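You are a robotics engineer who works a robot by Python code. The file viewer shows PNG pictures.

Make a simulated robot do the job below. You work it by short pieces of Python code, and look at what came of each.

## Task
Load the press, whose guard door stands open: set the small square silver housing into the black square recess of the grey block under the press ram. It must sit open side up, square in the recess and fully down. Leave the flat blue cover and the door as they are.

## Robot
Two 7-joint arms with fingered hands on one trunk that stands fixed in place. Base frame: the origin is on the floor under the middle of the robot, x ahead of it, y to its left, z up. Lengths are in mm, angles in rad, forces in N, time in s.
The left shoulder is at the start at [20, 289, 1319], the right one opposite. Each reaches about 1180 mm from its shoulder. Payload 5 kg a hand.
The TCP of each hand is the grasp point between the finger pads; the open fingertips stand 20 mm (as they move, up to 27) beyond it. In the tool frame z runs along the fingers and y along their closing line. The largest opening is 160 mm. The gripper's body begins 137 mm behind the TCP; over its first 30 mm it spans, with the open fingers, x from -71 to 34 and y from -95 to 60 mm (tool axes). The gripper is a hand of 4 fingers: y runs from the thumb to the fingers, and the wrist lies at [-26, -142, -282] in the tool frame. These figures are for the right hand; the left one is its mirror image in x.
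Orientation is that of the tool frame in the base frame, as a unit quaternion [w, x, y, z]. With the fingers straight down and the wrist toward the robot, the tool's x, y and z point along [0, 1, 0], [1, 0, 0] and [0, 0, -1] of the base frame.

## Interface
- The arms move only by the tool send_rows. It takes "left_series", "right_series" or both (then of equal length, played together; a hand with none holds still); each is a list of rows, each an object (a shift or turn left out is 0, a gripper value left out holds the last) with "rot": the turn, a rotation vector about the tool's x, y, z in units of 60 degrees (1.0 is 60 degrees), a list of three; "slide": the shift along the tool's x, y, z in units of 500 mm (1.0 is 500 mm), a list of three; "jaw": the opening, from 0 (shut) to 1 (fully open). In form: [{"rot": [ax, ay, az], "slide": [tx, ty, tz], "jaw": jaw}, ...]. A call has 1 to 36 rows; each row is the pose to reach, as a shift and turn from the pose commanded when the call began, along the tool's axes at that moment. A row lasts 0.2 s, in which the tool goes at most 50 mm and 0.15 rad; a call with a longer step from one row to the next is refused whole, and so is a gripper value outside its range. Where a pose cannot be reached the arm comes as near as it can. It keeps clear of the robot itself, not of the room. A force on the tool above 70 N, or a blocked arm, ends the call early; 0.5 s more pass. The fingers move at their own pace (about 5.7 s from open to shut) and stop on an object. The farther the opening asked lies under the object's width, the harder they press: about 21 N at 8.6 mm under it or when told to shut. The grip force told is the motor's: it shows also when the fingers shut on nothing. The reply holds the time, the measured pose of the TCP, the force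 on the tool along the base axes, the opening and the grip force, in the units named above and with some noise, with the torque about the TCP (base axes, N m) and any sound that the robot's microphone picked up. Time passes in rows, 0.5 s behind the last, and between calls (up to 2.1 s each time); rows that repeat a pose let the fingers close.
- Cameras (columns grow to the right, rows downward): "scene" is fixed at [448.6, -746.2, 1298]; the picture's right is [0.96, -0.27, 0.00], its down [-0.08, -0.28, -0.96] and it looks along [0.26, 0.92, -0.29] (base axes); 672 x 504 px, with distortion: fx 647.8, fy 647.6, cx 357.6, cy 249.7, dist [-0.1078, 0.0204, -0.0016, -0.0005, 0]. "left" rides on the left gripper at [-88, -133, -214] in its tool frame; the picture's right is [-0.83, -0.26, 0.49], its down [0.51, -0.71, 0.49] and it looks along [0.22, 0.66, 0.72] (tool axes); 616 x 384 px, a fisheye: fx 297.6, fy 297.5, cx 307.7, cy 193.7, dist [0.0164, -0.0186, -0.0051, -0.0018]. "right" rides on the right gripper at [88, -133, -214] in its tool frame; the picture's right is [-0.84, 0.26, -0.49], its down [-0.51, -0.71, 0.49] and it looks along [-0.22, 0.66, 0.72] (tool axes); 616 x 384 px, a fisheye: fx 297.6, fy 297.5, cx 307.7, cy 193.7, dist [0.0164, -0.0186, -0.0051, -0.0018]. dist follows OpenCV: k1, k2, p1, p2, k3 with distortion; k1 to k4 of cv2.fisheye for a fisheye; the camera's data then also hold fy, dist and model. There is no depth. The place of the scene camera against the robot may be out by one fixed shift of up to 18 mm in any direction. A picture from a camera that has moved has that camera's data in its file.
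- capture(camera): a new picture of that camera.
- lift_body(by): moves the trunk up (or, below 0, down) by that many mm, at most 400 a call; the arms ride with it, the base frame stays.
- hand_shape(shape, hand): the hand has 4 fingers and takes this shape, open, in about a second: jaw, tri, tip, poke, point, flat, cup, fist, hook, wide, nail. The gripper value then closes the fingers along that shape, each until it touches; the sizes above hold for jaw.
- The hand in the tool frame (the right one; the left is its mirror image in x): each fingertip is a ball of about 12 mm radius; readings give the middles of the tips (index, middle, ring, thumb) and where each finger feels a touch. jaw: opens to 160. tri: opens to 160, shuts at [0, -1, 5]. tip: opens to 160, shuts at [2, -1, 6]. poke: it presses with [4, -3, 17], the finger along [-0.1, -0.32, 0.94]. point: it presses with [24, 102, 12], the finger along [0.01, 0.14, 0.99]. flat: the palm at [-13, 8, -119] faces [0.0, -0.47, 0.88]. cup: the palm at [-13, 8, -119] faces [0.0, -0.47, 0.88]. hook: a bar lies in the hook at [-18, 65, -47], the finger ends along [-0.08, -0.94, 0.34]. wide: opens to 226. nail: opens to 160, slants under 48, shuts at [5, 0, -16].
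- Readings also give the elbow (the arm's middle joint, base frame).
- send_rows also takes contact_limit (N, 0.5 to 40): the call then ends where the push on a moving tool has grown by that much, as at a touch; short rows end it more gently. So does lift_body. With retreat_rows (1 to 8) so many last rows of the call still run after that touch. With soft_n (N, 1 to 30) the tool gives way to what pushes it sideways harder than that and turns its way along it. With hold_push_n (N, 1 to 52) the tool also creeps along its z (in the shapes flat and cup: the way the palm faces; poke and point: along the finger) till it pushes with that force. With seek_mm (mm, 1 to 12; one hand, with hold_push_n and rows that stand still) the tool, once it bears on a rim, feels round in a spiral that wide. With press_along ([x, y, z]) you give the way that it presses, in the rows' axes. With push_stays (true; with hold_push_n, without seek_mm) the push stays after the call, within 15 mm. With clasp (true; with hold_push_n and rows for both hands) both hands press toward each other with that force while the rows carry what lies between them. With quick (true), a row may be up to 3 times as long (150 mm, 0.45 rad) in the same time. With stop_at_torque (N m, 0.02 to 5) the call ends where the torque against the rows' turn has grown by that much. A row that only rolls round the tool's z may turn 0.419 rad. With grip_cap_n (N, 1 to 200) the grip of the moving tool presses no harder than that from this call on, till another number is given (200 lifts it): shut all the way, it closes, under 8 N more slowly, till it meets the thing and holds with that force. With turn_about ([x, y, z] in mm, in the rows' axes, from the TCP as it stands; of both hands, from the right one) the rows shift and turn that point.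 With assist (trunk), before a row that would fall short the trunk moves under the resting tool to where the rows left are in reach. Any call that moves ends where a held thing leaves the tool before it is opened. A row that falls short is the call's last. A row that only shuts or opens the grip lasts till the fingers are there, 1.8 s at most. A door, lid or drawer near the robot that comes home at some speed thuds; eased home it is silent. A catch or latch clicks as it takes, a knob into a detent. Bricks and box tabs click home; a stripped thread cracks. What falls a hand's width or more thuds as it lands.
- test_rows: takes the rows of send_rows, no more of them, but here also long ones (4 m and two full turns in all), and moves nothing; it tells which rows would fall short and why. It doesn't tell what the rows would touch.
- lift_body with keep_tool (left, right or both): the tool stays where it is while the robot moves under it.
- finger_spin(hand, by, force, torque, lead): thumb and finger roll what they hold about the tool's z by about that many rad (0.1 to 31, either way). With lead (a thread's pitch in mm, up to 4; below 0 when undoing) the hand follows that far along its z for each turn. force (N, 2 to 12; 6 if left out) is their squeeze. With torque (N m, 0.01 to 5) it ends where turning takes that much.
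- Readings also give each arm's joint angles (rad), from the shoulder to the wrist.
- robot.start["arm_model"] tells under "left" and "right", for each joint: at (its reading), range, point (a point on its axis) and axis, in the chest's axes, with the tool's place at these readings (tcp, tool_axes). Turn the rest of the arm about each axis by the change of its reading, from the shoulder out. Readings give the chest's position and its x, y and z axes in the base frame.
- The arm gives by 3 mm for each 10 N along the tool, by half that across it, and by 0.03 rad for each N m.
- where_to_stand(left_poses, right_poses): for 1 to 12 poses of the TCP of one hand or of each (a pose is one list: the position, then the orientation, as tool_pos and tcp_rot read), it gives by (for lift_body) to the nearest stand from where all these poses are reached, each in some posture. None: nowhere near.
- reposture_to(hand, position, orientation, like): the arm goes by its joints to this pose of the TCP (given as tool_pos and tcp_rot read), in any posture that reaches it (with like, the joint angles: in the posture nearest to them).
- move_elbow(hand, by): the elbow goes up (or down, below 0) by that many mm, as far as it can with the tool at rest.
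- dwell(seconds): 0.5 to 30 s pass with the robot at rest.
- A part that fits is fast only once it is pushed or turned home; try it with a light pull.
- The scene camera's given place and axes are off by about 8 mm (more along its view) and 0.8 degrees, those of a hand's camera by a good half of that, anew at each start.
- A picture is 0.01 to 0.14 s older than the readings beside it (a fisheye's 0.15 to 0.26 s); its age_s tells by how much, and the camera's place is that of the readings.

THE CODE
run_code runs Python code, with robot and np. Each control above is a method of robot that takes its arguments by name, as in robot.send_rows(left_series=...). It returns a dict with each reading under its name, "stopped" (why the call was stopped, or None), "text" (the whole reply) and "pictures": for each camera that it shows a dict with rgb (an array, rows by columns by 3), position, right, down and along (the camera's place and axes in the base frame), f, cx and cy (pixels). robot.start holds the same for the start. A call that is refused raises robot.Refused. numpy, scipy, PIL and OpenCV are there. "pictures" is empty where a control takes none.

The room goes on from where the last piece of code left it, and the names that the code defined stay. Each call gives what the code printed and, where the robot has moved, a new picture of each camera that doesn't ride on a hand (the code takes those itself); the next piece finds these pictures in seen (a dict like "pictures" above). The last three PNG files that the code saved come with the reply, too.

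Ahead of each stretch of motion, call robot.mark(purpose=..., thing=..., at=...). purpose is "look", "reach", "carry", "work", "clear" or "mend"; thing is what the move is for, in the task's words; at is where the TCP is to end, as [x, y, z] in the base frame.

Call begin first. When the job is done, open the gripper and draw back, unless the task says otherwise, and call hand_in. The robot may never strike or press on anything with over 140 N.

Request:
begin()

```text
The code runs in /workdir/runs/start0.
t: 0.0
left_tool_pos: [805.5, 290.5, 1051.8]
left_tcp_rot: [0.0, 0.707, 0.707, -0.001]
left_contact_force: [-0.1, -0.4, 0.4]
left_moment: [-0.01, 0.01, 0.02]
left_opening: 159.4
left_grasp_force: 0.1
left_shape: jaw
left_fingertips: [[-10.5, 90.9, 4.7], [19.0, 91.7, 6.3], [47.8, 92.8, -0.6], [0.6, -93.0, 3.1]]
left_joint angles: [2.396, 0.068, 0.009, 1.662, -0.241, -0.084, 0.175]
left_elbow: [346.2, 319.2, 1624.3]
right_tool_pos: [777.8, -14.4, 1054.0]
right_tcp_rot: [0.001, 0.707, 0.707, -0.001]
right_contact_force: [-0.5, 0.0, 0.4]
right_moment: [-0.02, -0.01, 0.02]
right_opening: 159.4
right_grasp_force: 0.0
right_shape: jaw
right_fingertips: [[10.5, 91.6, 5.3], [-19.1, 91.9, 5.9], [-48.3, 93.6, 0.2], [0.3, -93.5, 2.8]]
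right_joint angles: [2.234, 0.056, 0.658, 1.587, 1.567, 0.66, -1.614]
right_elbow: [391.3, -291.5, 1572.8]
trunk travel left (down, up): [-321.0, 369.0]
chest position: [11.8, 1.5, 1318.4]
chest axes: [[1.0, -0.0002, -0.0089], [0.0002, 1.0, -0.0012], [0.0089, 0.0012, 1.0]]
at 0 s; pictures: scene
```

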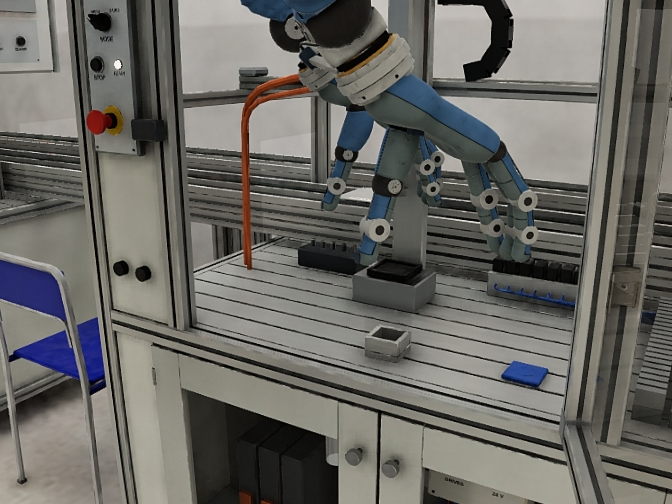

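```python
from PIL import Image
import json
print(robot.start.keys())
print(robot.start['text'])
P={}
for c in ['scene','left','right']:
    r=robot.capture(camera=c)
    p=r['pictures'][c]
    P[c]=p
    print(c,{k:v for k,v in p.items() if k!='rgb'})
    im=Image.fromarray(p['rgb']); im=im.resize((im.width*2,im.height*2),Image.LANCZOS); im.save(f'{c}0.png')
print(robot.start['arm_model'])
```

```text
dict_keys(['stopped', 'text', 't', 'left_tool_pos', 'left_tcp_rot', 'left_contact_force', 'left_moment', 'left_opening', 'left_grasp_force', 'left_shape', 'left_fingertips', 'left_joint angles', 'left_elbow', 'right_tool_pos', 'right_tcp_rot', 'right_contact_force', 'right_moment', 'right_opening', 'right_grasp_force', 'right_shape', 'right_fingertips', 'right_joint angles', 'right_elbow', 'trunk travel left (down, up)', 'chest position', 'chest axes', 'pictures', 'arm_model'])
t: 0.0
left_tool_pos: [805.5, 290.5, 1051.8]
left_tcp_rot: [0.0, 0.707, 0.707, -0.001]
left_contact_force: [-0.1, -0.4, 0.4]
left_moment: [-0.01, 0.01, 0.02]
left_opening: 159.4
left_grasp_force: 0.1
left_shape: jaw
left_fingertips: [[-10.5, 90.9, 4.7], [19.0, 91.7, 6.3], [47.8, 92.8, -0.6], [0.6, -93.0, 3.1]]
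left_joint angles: [2.396, 0.068, 0.009, 1.662, -0.241, -0.084, 0.175]
left_elbow: [346.2, 319.2, 1624.3]
right_tool_pos: [777.8, -14.4, 1054.0]
right_tcp_rot: [0.001, 0.707, 0.707, -0.001]
right_contact_force: [-0.5, 0.0, 0.4]
right_moment: [-0.02, -0.01, 0.02]
right_opening: 159.4
right_grasp_force: 0.0
right_shape: jaw
right_fingertips: [[10.5, 91.6, 5.3], [-19.1, 91.9, 5.9], [-48.3, 93.6, 0.2], [0.3, -93.5, 2.8]]
right_joint angles: [2.234, 0.056, 0.658, 1.587, 1.567, 0.66, -1.614]
right_elbow: [391.3, -291.5, 1572.8]
trunk travel left (down, up): [-321.0, 369.0]
chest position: [11.8, 1.5, 1318.4]
chest axes: [[1.0, -0.0002, -0.0089], [0.0002, 1.0, -0.0012], [0.0089, 0.0012, 1.0]]
scene {'position': array([ 448.6, -746.2, 1298. ]), 'right': array([ 0.9627, -0.2707,  0.    ]), 'down': array([-0.0781, -0.2776, -0.9575]), 'along': array([ 0.2592,  0.9218, -0.2884]), 'f': 647.8, 'cx': 357.6, 'cy': 249.7, 'fy': 647.6, 'dist': array([-0.1078,  0.0204, -0.0016, -0.0005,  0.    ]), 'model': 'radial', 'age_s': 0.075}
left {'position': array([ 672.7,  202.7, 1264.9]), 'right': array([-0.2593, -0.8346, -0.4861]), 'down': array([-0.709 ,  0.5063, -0.4909]), 'along': array([ 0.6558,  0.2173, -0.723 ]), 'f': 297.6, 'cx': 307.7, 'cy': 193.7, 'fy': 297.5, 'dist': array([ 0.0164, -0.0186, -0.0051, -0.0018]), 'model': 'fisheye', 'age_s': 0.227}
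right {'position': array([ 646.1,   73.2, 1268. ]), 'right': array([ 0.2586, -0.8342,  0.487 ]), 'down': array([-0.71  , -0.506 , -0.4897]), 'along': array([ 0.655 , -0.2192, -0.7232]), 'f': 297.6, 'cx': 307.7, 'cy': 193.7, 'fy': 297.5, 'dist': array([ 0.0164, -0.0186, -0.0051, -0.0018]), 'model': 'fisheye', 'age_s': 0.18}
{'left': {'at': [2.39651, 0.06737, 0.00803, 1.66173, -0.24033, -0.08325, 0.17471], 'range': [[-1.15192, 2.96706], [-0.40143, 2.56563], [-2.56563, 2.56563], [0.03491, 2.51327], [-2.86234, 2.86234], [-2.00713, 2.00713], [-3.00197, 3.00197]], 'point': [[8.3, 206.6, 1.3], [8.3, 287.4, 1.4], [98.1, 296.3, 100.6], [333.5, 316.9, 308.8], [448.5, 317.4, 235.1], [638.7, 313.7, 28.6], [672.5, 313.8, -14.7]], 'axis': [[0.0, -1.0, -0.0012], [-0.741, -0.0008, 0.6715], [-0.67, -0.0664, -0.7394], [-0.0393, 0.9978, -0.0541], [-0.6775, 0.0132, 0.7354], [-0.1367, -0.9847, -0.1083], [-0.615, -0.0013, 0.7885]], 'slides': [False, False, False, False, False, False, False], 'tcp': [785.8, 287.8, -251.0], 'tool_axes': [[-0.0004, 1.0, 0.0014], [0.9999, 0.0004, 0.0166], [0.0166, 0.0014, -0.9999]]}, 'right': {'at': [2.23437, 0.05585, 0.65851, 1.58563, 1.56818, 0.65904, -1.61495], 'range': [[-1.15192, 2.96706], [-0.40143, 2.56563], [-2.56563, 2.56563], [0.03491, 2.51327], [-2.86234, 2.86234], [-2.00713, 2.00713], [-3.00197, 3.00197]], 'point': [[8.3, -209.9, 0.8], [8.3, -290.7, 0.7], [113.1, -298.3, 84.1], [375.5, -294.8, 258.1], [469.9, -215.6, 199.3], [612.4, -43.6, 29.3], [646.3, -43.6, -14.1]], 'axis': [[0.0, -1.0, -0.0012], [0.6229, 0.001, -0.7823], [0.7811, -0.0566, 0.6219], [-0.3467, 0.789, 0.5072], [0.5077, 0.6125, -0.6058], [-0.7878, 0.0454, -0.6143], [0.615, 0.001, -0.7886]], 'slides': [False, False, False, False, False, False, False], 'tcp': [759.5, -16.8, -250.3], 'tool_axes':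 [[0.0004, 1.0, 0.0016], [0.9999, -0.0004, 0.0166], [0.0166, 0.0016, -0.9999]]}}
at 0 s; pictures: scene0.png, left0.png, right0.png
```

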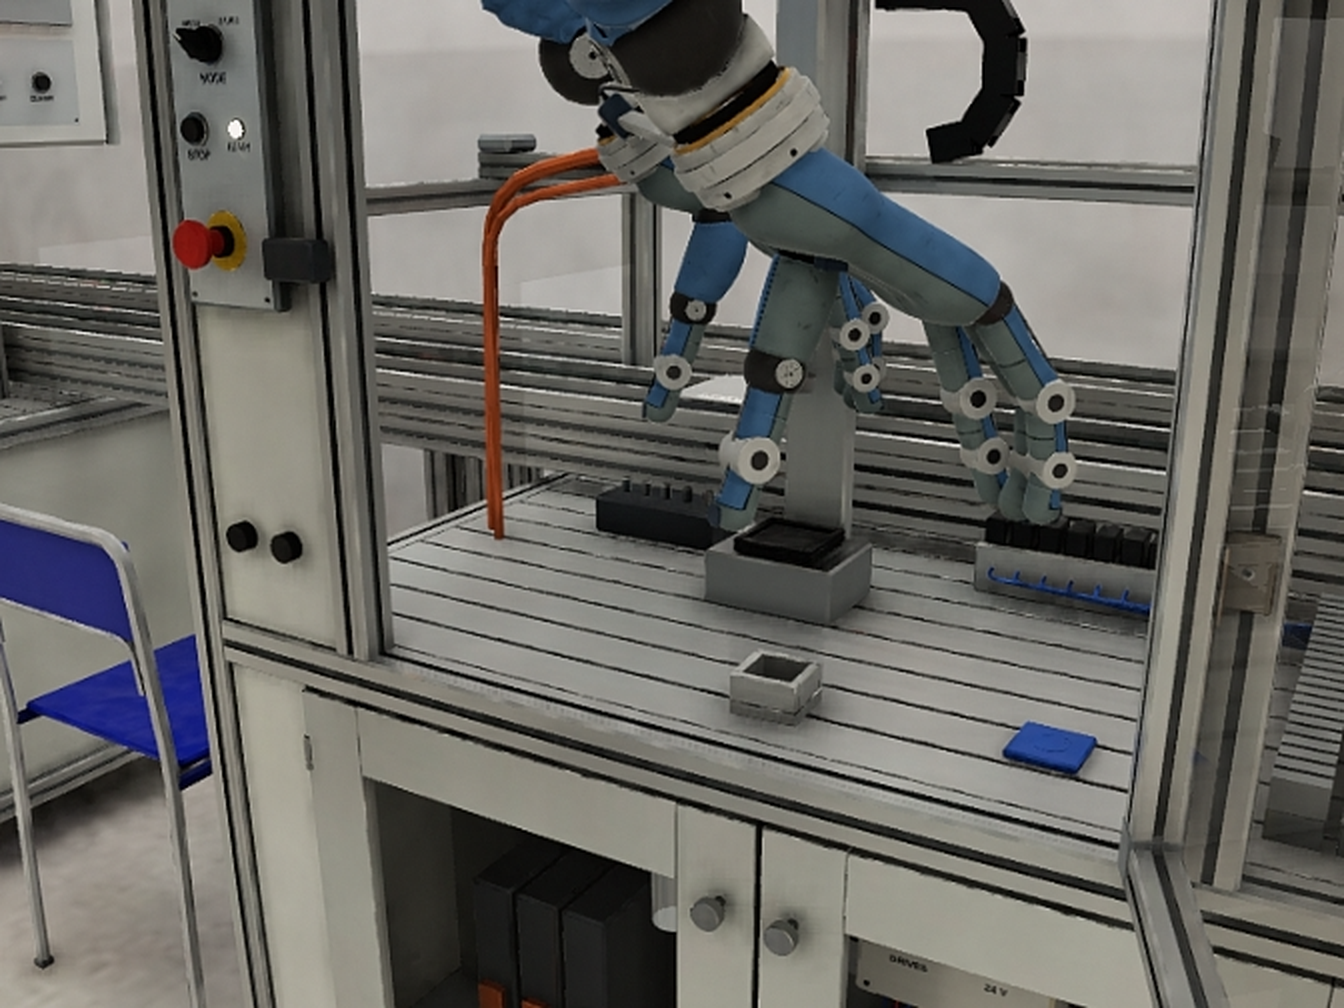

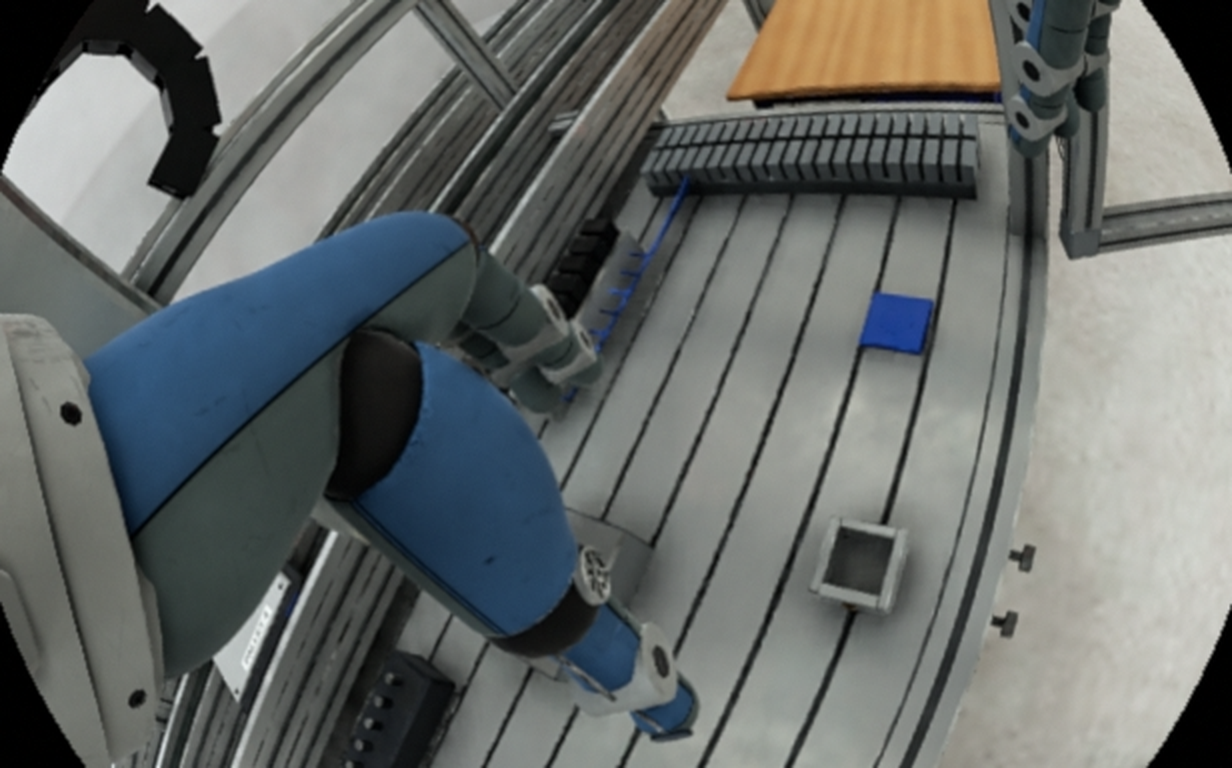

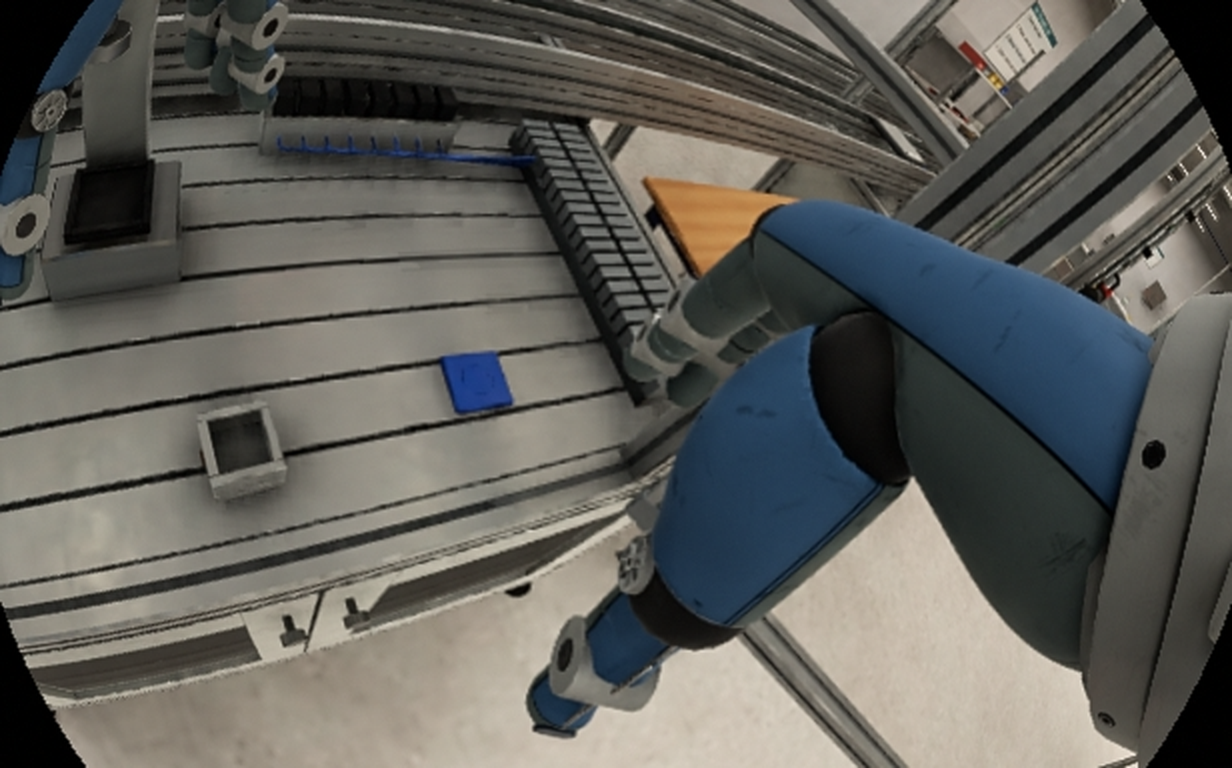

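```python
import cv2
from scipy.spatial.transform import Rotation as Rot
def camR(p):
    R=np.array([p['right'],p['down'],p['along']],float)
    u,s,vt=np.linalg.svd(R); return u@vt
def K(p): return np.array([[p['f'],0,p['cx']],[0,p['fy'],p['cy']],[0,0,1.]])
def proj(p,X):
    X=np.atleast_2d(np.array(X,float)); Xc=(X-np.array(p['position']))@camR(p).T
    if p['model']=='fisheye':
        r=np.hypot(Xc[:,0],Xc[:,1]); th=np.arctan2(r,Xc[:,2]); k=p['dist']
        td=th*(1+k[0]*th**2+k[1]*th**4+k[2]*th**6+k[3]*th**8); s=td/np.maximum(r,1e-9)
        return np.c_[p['f']*Xc[:,0]*s+p['cx'],p['fy']*Xc[:,1]*s+p['cy']]
    x=Xc[:,0]/Xc[:,2]; y=Xc[:,1]/Xc[:,2]; k1,k2,p1,p2,k3=p['dist']; r2=x*x+y*y
    c=1+k1*r2+k2*r2**2+k3*r2**3
    return np.c_[p['f']*(x*c+2*p1*x*y+p2*(r2+2*x*x))+p['cx'],p['fy']*(y*c+p1*(r2+2*y*y)+2*p2*x*y)+p['cy']]
def ray(p,uv):
    uv=np.array(uv,float).reshape(-1,1,2)
    if p['model']=='fisheye':
        xd=(uv[:,0,0]-p['cx'])/p['f']; yd=(uv[:,0,1]-p['cy'])/p['fy']; td=np.hypot(xd,yd); th=td.copy(); k=p['dist']
        for _ in range(30):
            f=th*(1+k[0]*th**2+k[1]*th**4+k[2]*th**6+k[3]*th**8)-td
            df=1+3*k[0]*th**2+5*k[1]*th**4+7*k[2]*th**6+9*k[3]*th**8
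            th=th-f/df
        d=np.c_[np.sin(th)*xd/td,np.sin(th)*yd/td,np.cos(th)]
    else:
        n=cv2.undistortPoints(uv,K(p),np.array(p['dist'],float)).reshape(-1,2); d=np.c_[n,np.ones(len(n))]
    d=d@camR(p); return d/np.linalg.norm(d,axis=1,keepdims=True)
def tri(obs):
    A=np.zeros((3,3));b=np.zeros(3)
    for p,uv in obs:
        d=ray(p,uv)[0]; M=np.eye(3)-np.outer(d,d); A+=M; b+=M@np.array(p['position'])
    X=np.linalg.solve(A,b)
    return X,[np.round(proj(p,X)[0]-np.array(uv),1) for p,uv in obs]
def onz(p,uv,z):
    d=ray(p,uv); o=np.array(p['position']); return o+d*((z-o[2])/d[:,2])[:,None]
def avg(cam,n=8):
    ps=[robot.capture(camera=cam)['pictures'][cam] for _ in range(n)]
    p=dict(ps[-1]); p['rgb']=np.mean([q['rgb'].astype(float) for q in ps],0)
    for k in ['position','right','down','along']: p[k]=np.mean([q[k] for q in ps],0)
    return p
def crop(p,x0,y0,x1,y1,s,name=None,gamma=1.0,pts=None,lines=None,grid=10):
    im=np.clip(255*(p['rgb']/255.)**gamma,0,255).astype(np.float32)
    M=np.array([[s,0,-x0*s],[0,s,-y0*s]],float)
    out=cv2.warpAffine(im,M,(int((x1-x0)*s),int((y1-y0)*s)),flags=cv2.INTER_CUBIC)
    out=np.clip(out,0,255).astype(np.uint8).copy()
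    if grid:
        for x in range(int(np.ceil(x0/grid))*grid,int(x1),grid):
            cv2.line(out,(int((x-x0)*s),0),(int((x-x0)*s),8),(255,255,0),1); cv2.putText(out,str(x),(int((x-x0)*s)-12,20),0,0.4,(255,255,0),1)
        for y in range(int(np.ceil(y0/grid))*grid,int(y1),grid):
            cv2.line(out,(0,int((y-y0)*s)),(8,int((y-y0)*s)),(255,255,0),1); cv2.putText(out,str(y),(10,int((y-y0)*s)+4),0,0.4,(255,255,0),1)
    if pts is not None:
        for u,v in pts: cv2.circle(out,(int(round((u-x0)*s)),int(round((v-y0)*s))),2,(255,0,0),-1)
    if lines is not None:
        for L in lines:
            q=np.round((np.array(L)-[x0,y0])*s).astype(np.int32); cv2.polylines(out,[q],False,(0,255,0),1,cv2.LINE_AA)
    if name: Image.fromarray(out).save(name)
    return out
P={c:avg(c) for c in ['scene','left','right']}
for c in P: print(P[c]['position'])
crop(P['scene'],340,245,450,375,9,'a.png',0.7)
a=crop(P['right'],10,60,110,160,8,None,0.6); b=crop(P['right'],85,180,160,280,8,None,0.8)
Image.fromarray(np.hstack([a,b])).save('b.png')
crop(P['left'],390,245,470,320,11,'c.png',0.8)
```

```text
[ 448.6 -746.2 1298. ]
[ 672.7  202.7 1264.9]
[ 646.1   73.2 1268. ]
at 0 s; pictures: a.png, b.png, c.png
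```

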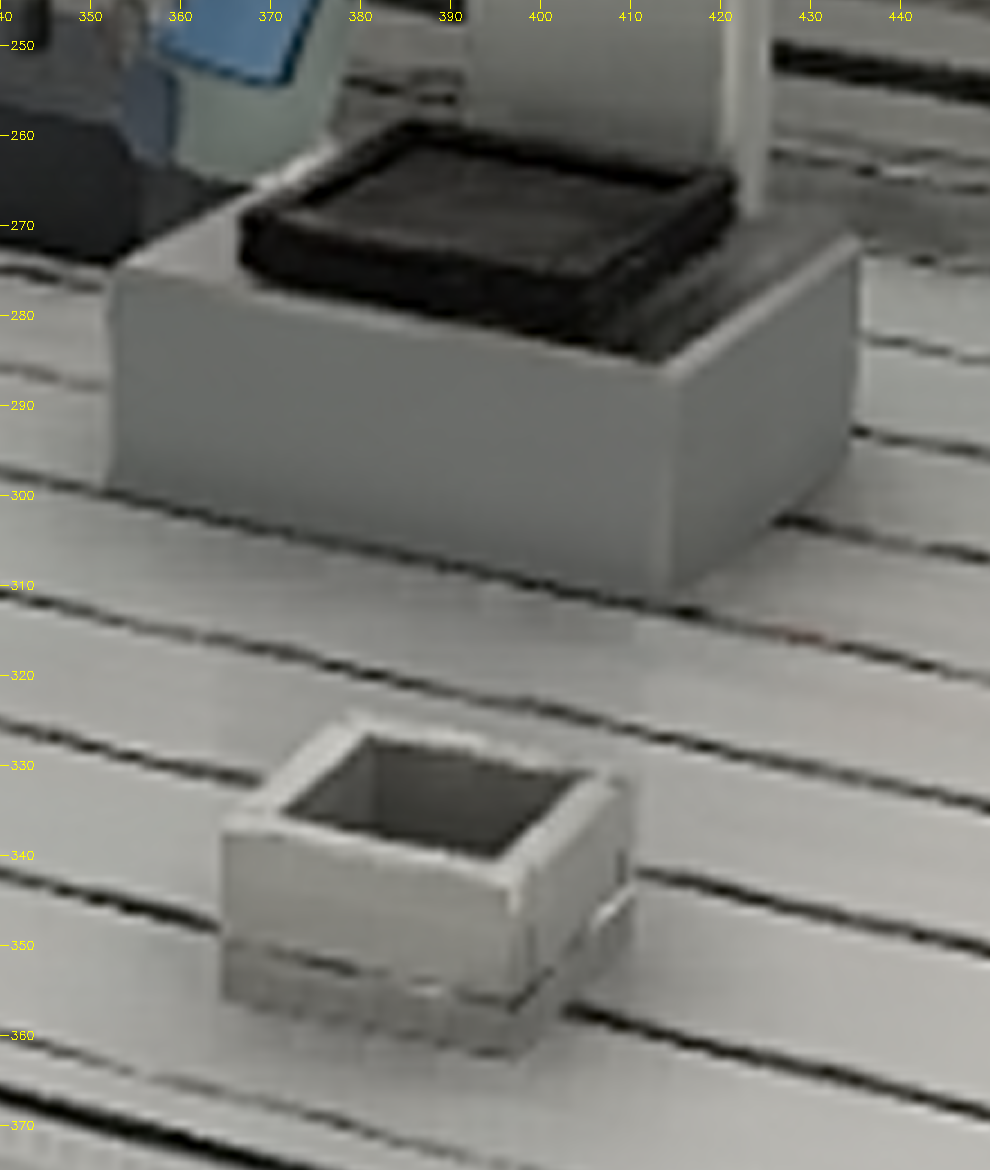

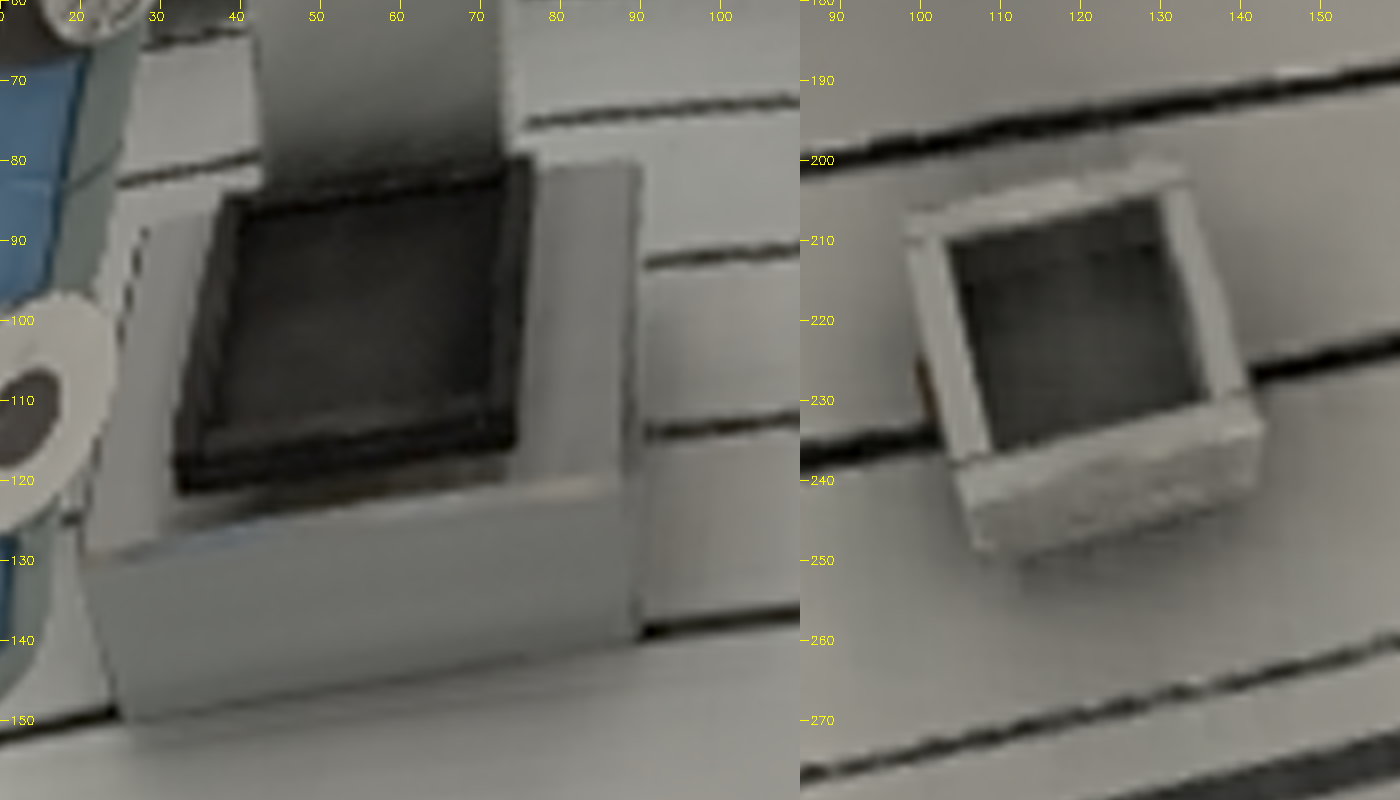

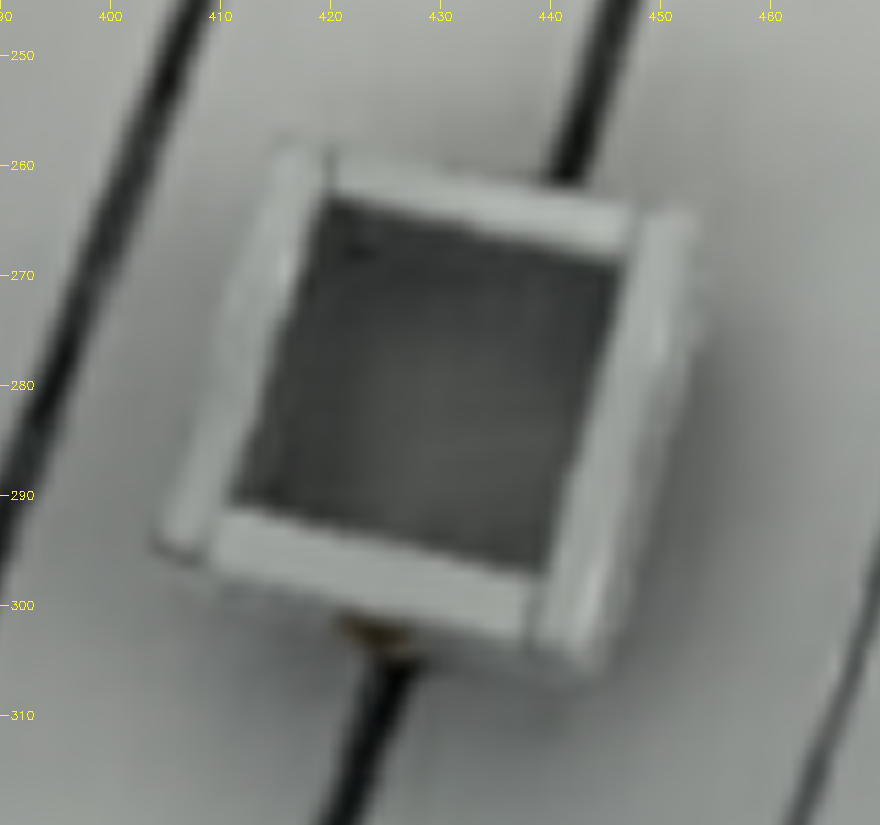

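```python
np.set_printoptions(precision=2,suppress=True,linewidth=160)
S,L,R=P['scene'],P['left'],P['right']
H={'fl':[(371.2,335.3),(439.5,297.3),(109,236.7)],'bl':[(380.7,326.7),(410.7,290.5),(103,210.3)],'br':[(406,331),(419.8,262.7),(129.5,204.3)],'fr':[(395.3,340.3),(446.8,269),(136,229.8)]}
for k,v in H.items():
    print(k,tri(list(zip([S,L,R],v))),tri(list(zip([L,R],v[1:]))))
B={'rim fl':[(366.7,269),(31.7,117.3)],'rim bl':[(384.5,258),(38,84.2)],'rim br':[(422,264),(76.7,79.3)],'rim fr':[(405,277),(74.7,111.5)],
'blk fl':[(352,275),(20,129.5)],'blk fr':[(414.5,286.5),(87.8,120)],'blk br':[(435.5,271.5),(90,80.2)],'blk fl0':[(352,299.5),(25.5,150.3)],'blk fr0':[(414,311.5),(90,139.5)]}
for k,v in B.items(): print(k,tri(list(zip([S,R],v))))
crop(S,330,0,520,280,4,'a.png',0.7,grid=20)
crop(R,0,0,160,160,6,'b.png',0.7)
crop(L,0,60,340,384,3,'c.png',0.7,grid=20)
```

```text
fl (array([754.45, 201.95, 850.71]), [array([ 9. , -1.3]), array([3.5, 4.9]), array([-4.9,  1.9])]) (array([767.02, 203.32, 830.38]), [array([0.1, 0.3]), array([ 0.2, -0.2])])
bl (array([782.17, 233.34, 850.99]), [array([ 9.2, -1.9]), array([3.7, 5.4]), array([-4.9,  1.9])]) (array([797.03, 236.48, 830.09]), [array([0.1, 0.5]), array([ 0.3, -0.4])])
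br (array([814.58, 204.13, 851.59]), [array([ 7.4, -2. ]), array([3.1, 3.8]), array([-4.3,  1.7])]) (array([828.41, 205.64, 833.63]), [array([0. , 0.1]), array([ 0.1, -0.1])])
fr (array([786.17, 174.3 , 850.49]), [array([ 8.3, -1.8]), array([3.6, 3.9]), array([-5.1,  1.7])]) (array([800.45, 174.6 , 828.09]), [array([-0. , -0.1]), array([-0.1,  0.1])])
rim fl (array([809.44, 427.93, 891.27]), [array([ 5.7, -1.6]), array([-4.9,  5.1])])
rim bl (array([862.98, 479.22, 895.45]), [array([ 5.3, -2.1]), array([-4.6,  4.9])])
rim br (array([921.58, 422.81, 894.73]), [array([ 3.8, -2.2]), array([-3.4,  3.9])])
rim fr (array([867.84, 369.85, 889.46]), [array([ 4.9, -2.3]), array([-4.3,  4.8])])
blk fl (array([784.53, 442.23, 875.66]), [array([ 6.4, -1.4]), array([-5.3,  5.5])])
blk fr (array([878.02, 346.44, 876.68]), [array([ 4.4, -2.1]), array([-3.8,  4.3])])
blk br (array([947.59, 412.84, 879.8 ]), [array([ 3.8, -2.4]), array([-3.3,  3.8])])
blk fl0 (array([783.57, 442.33, 822.31]), [array([ 6. , -1.1]), array([-4.6,  4.7])])
blk fr0 (array([879.36, 347.17, 824.36]), [array([ 4.7, -2. ]), array([-3.7,  4.1])])
at 0 s; pictures: a.png, b.png, c.png
```

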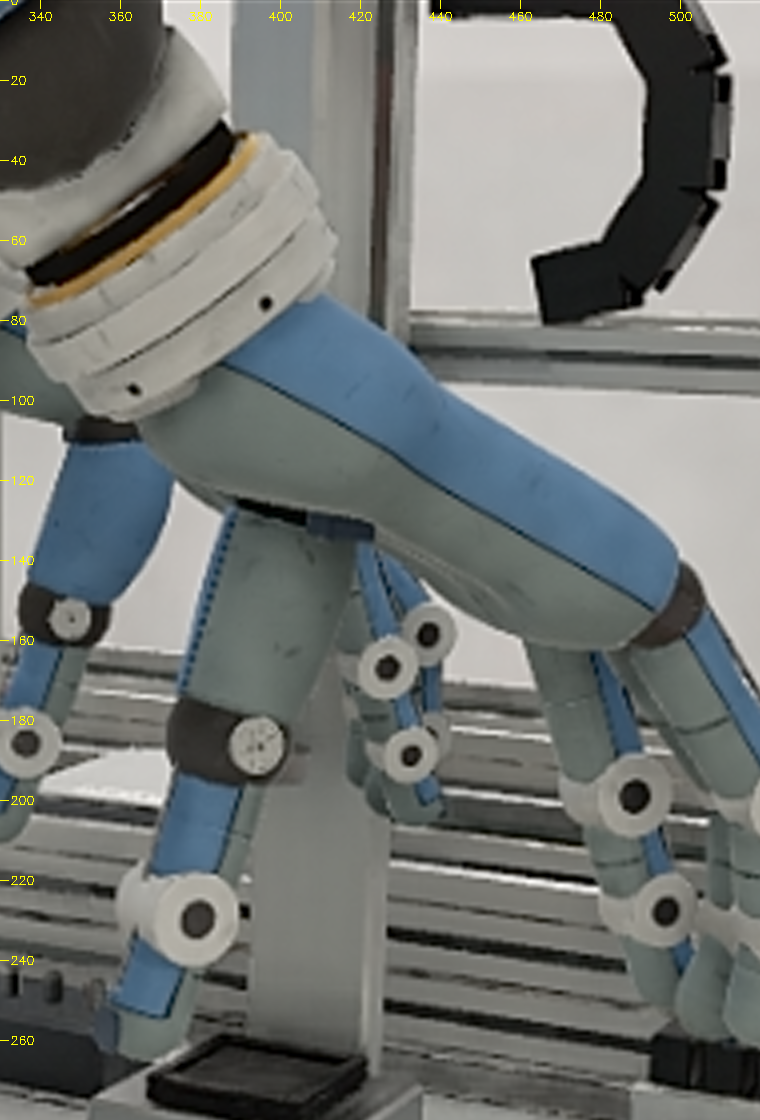

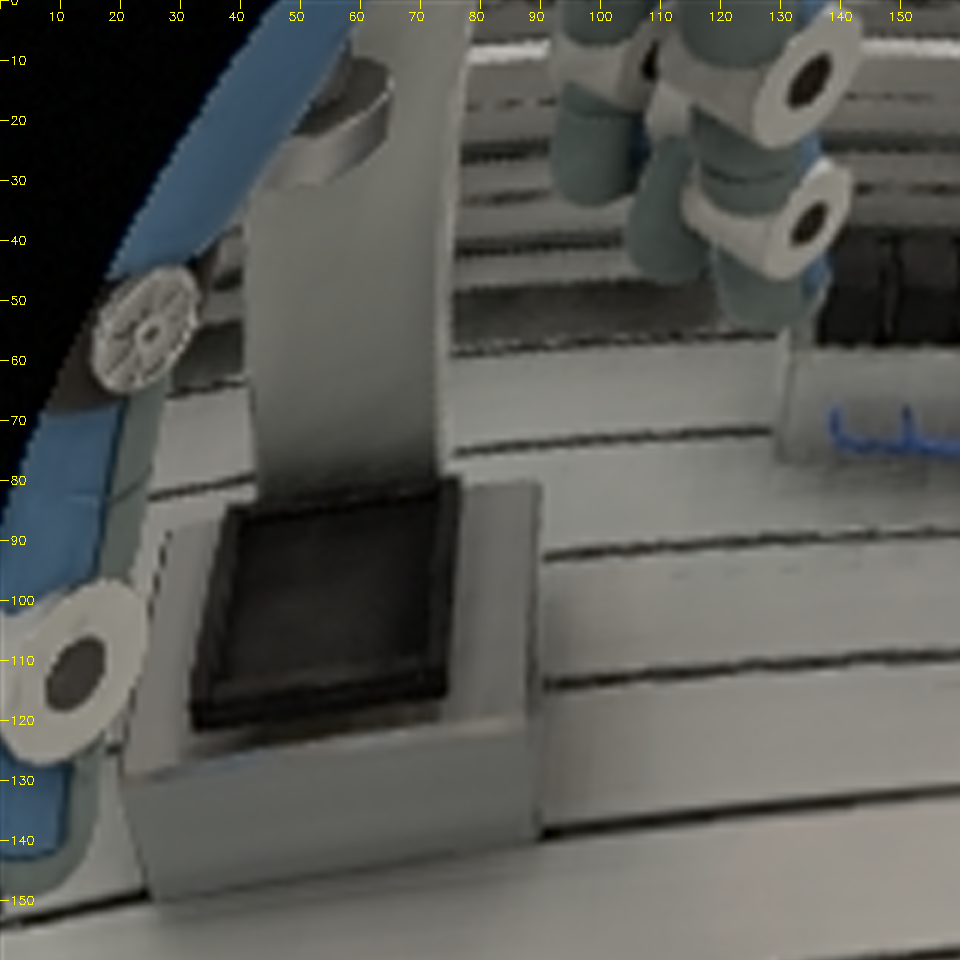

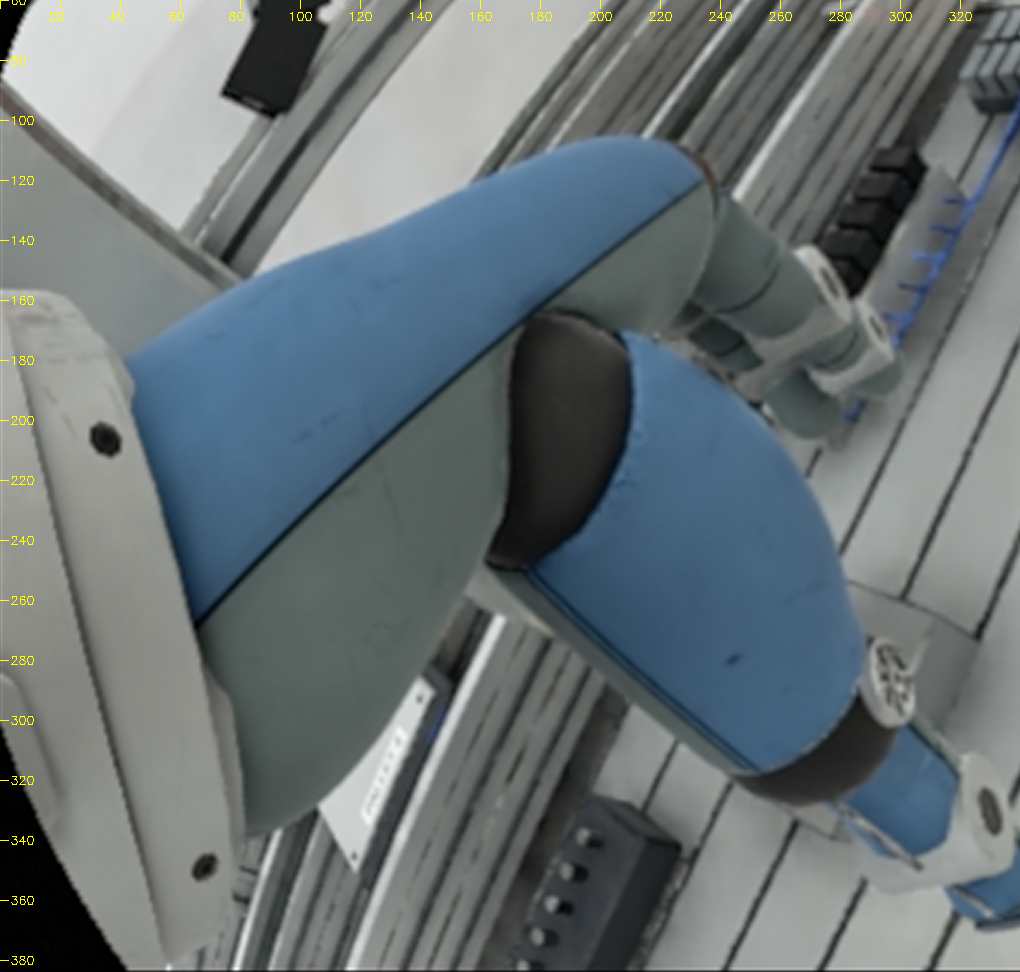

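```python
a=crop(S,490,345,560,400,8,None,0.8); b=crop(L,415,135,485,190,8,None,0.8); c=crop(R,205,165,275,220,8,None,0.8)
d=crop(S,335,435,405,490,8,None,0.8); e=crop(L,470,265,540,320,8,None,0.8); f=crop(R,125,280,195,335,8,None,0.8)
Image.fromarray(np.vstack([np.hstack([a,b,c]),np.hstack([d,e,f])])).save('a.png')
crop(S,310,130,550,280,6,'b.png',0.8)
a=crop(L,240,130,320,220,6,None,0.8); b=crop(L,275,260,355,380,6,None,0.8); c=crop(L,490,0,570,90,6,None,0.8)
d=crop(R,296,130,376,220,6,None,0.8); e=crop(R,256,260,336,380,6,None,0.8); f=crop(R,0,35,80,155,6,None,0.8)
Image.fromarray(np.vstack([np.hstack([a,d,c]),np.hstack([b,e,f])])).save('c.png')
```

```text
at 0 s; pictures: a.png, b.png, c.png
```

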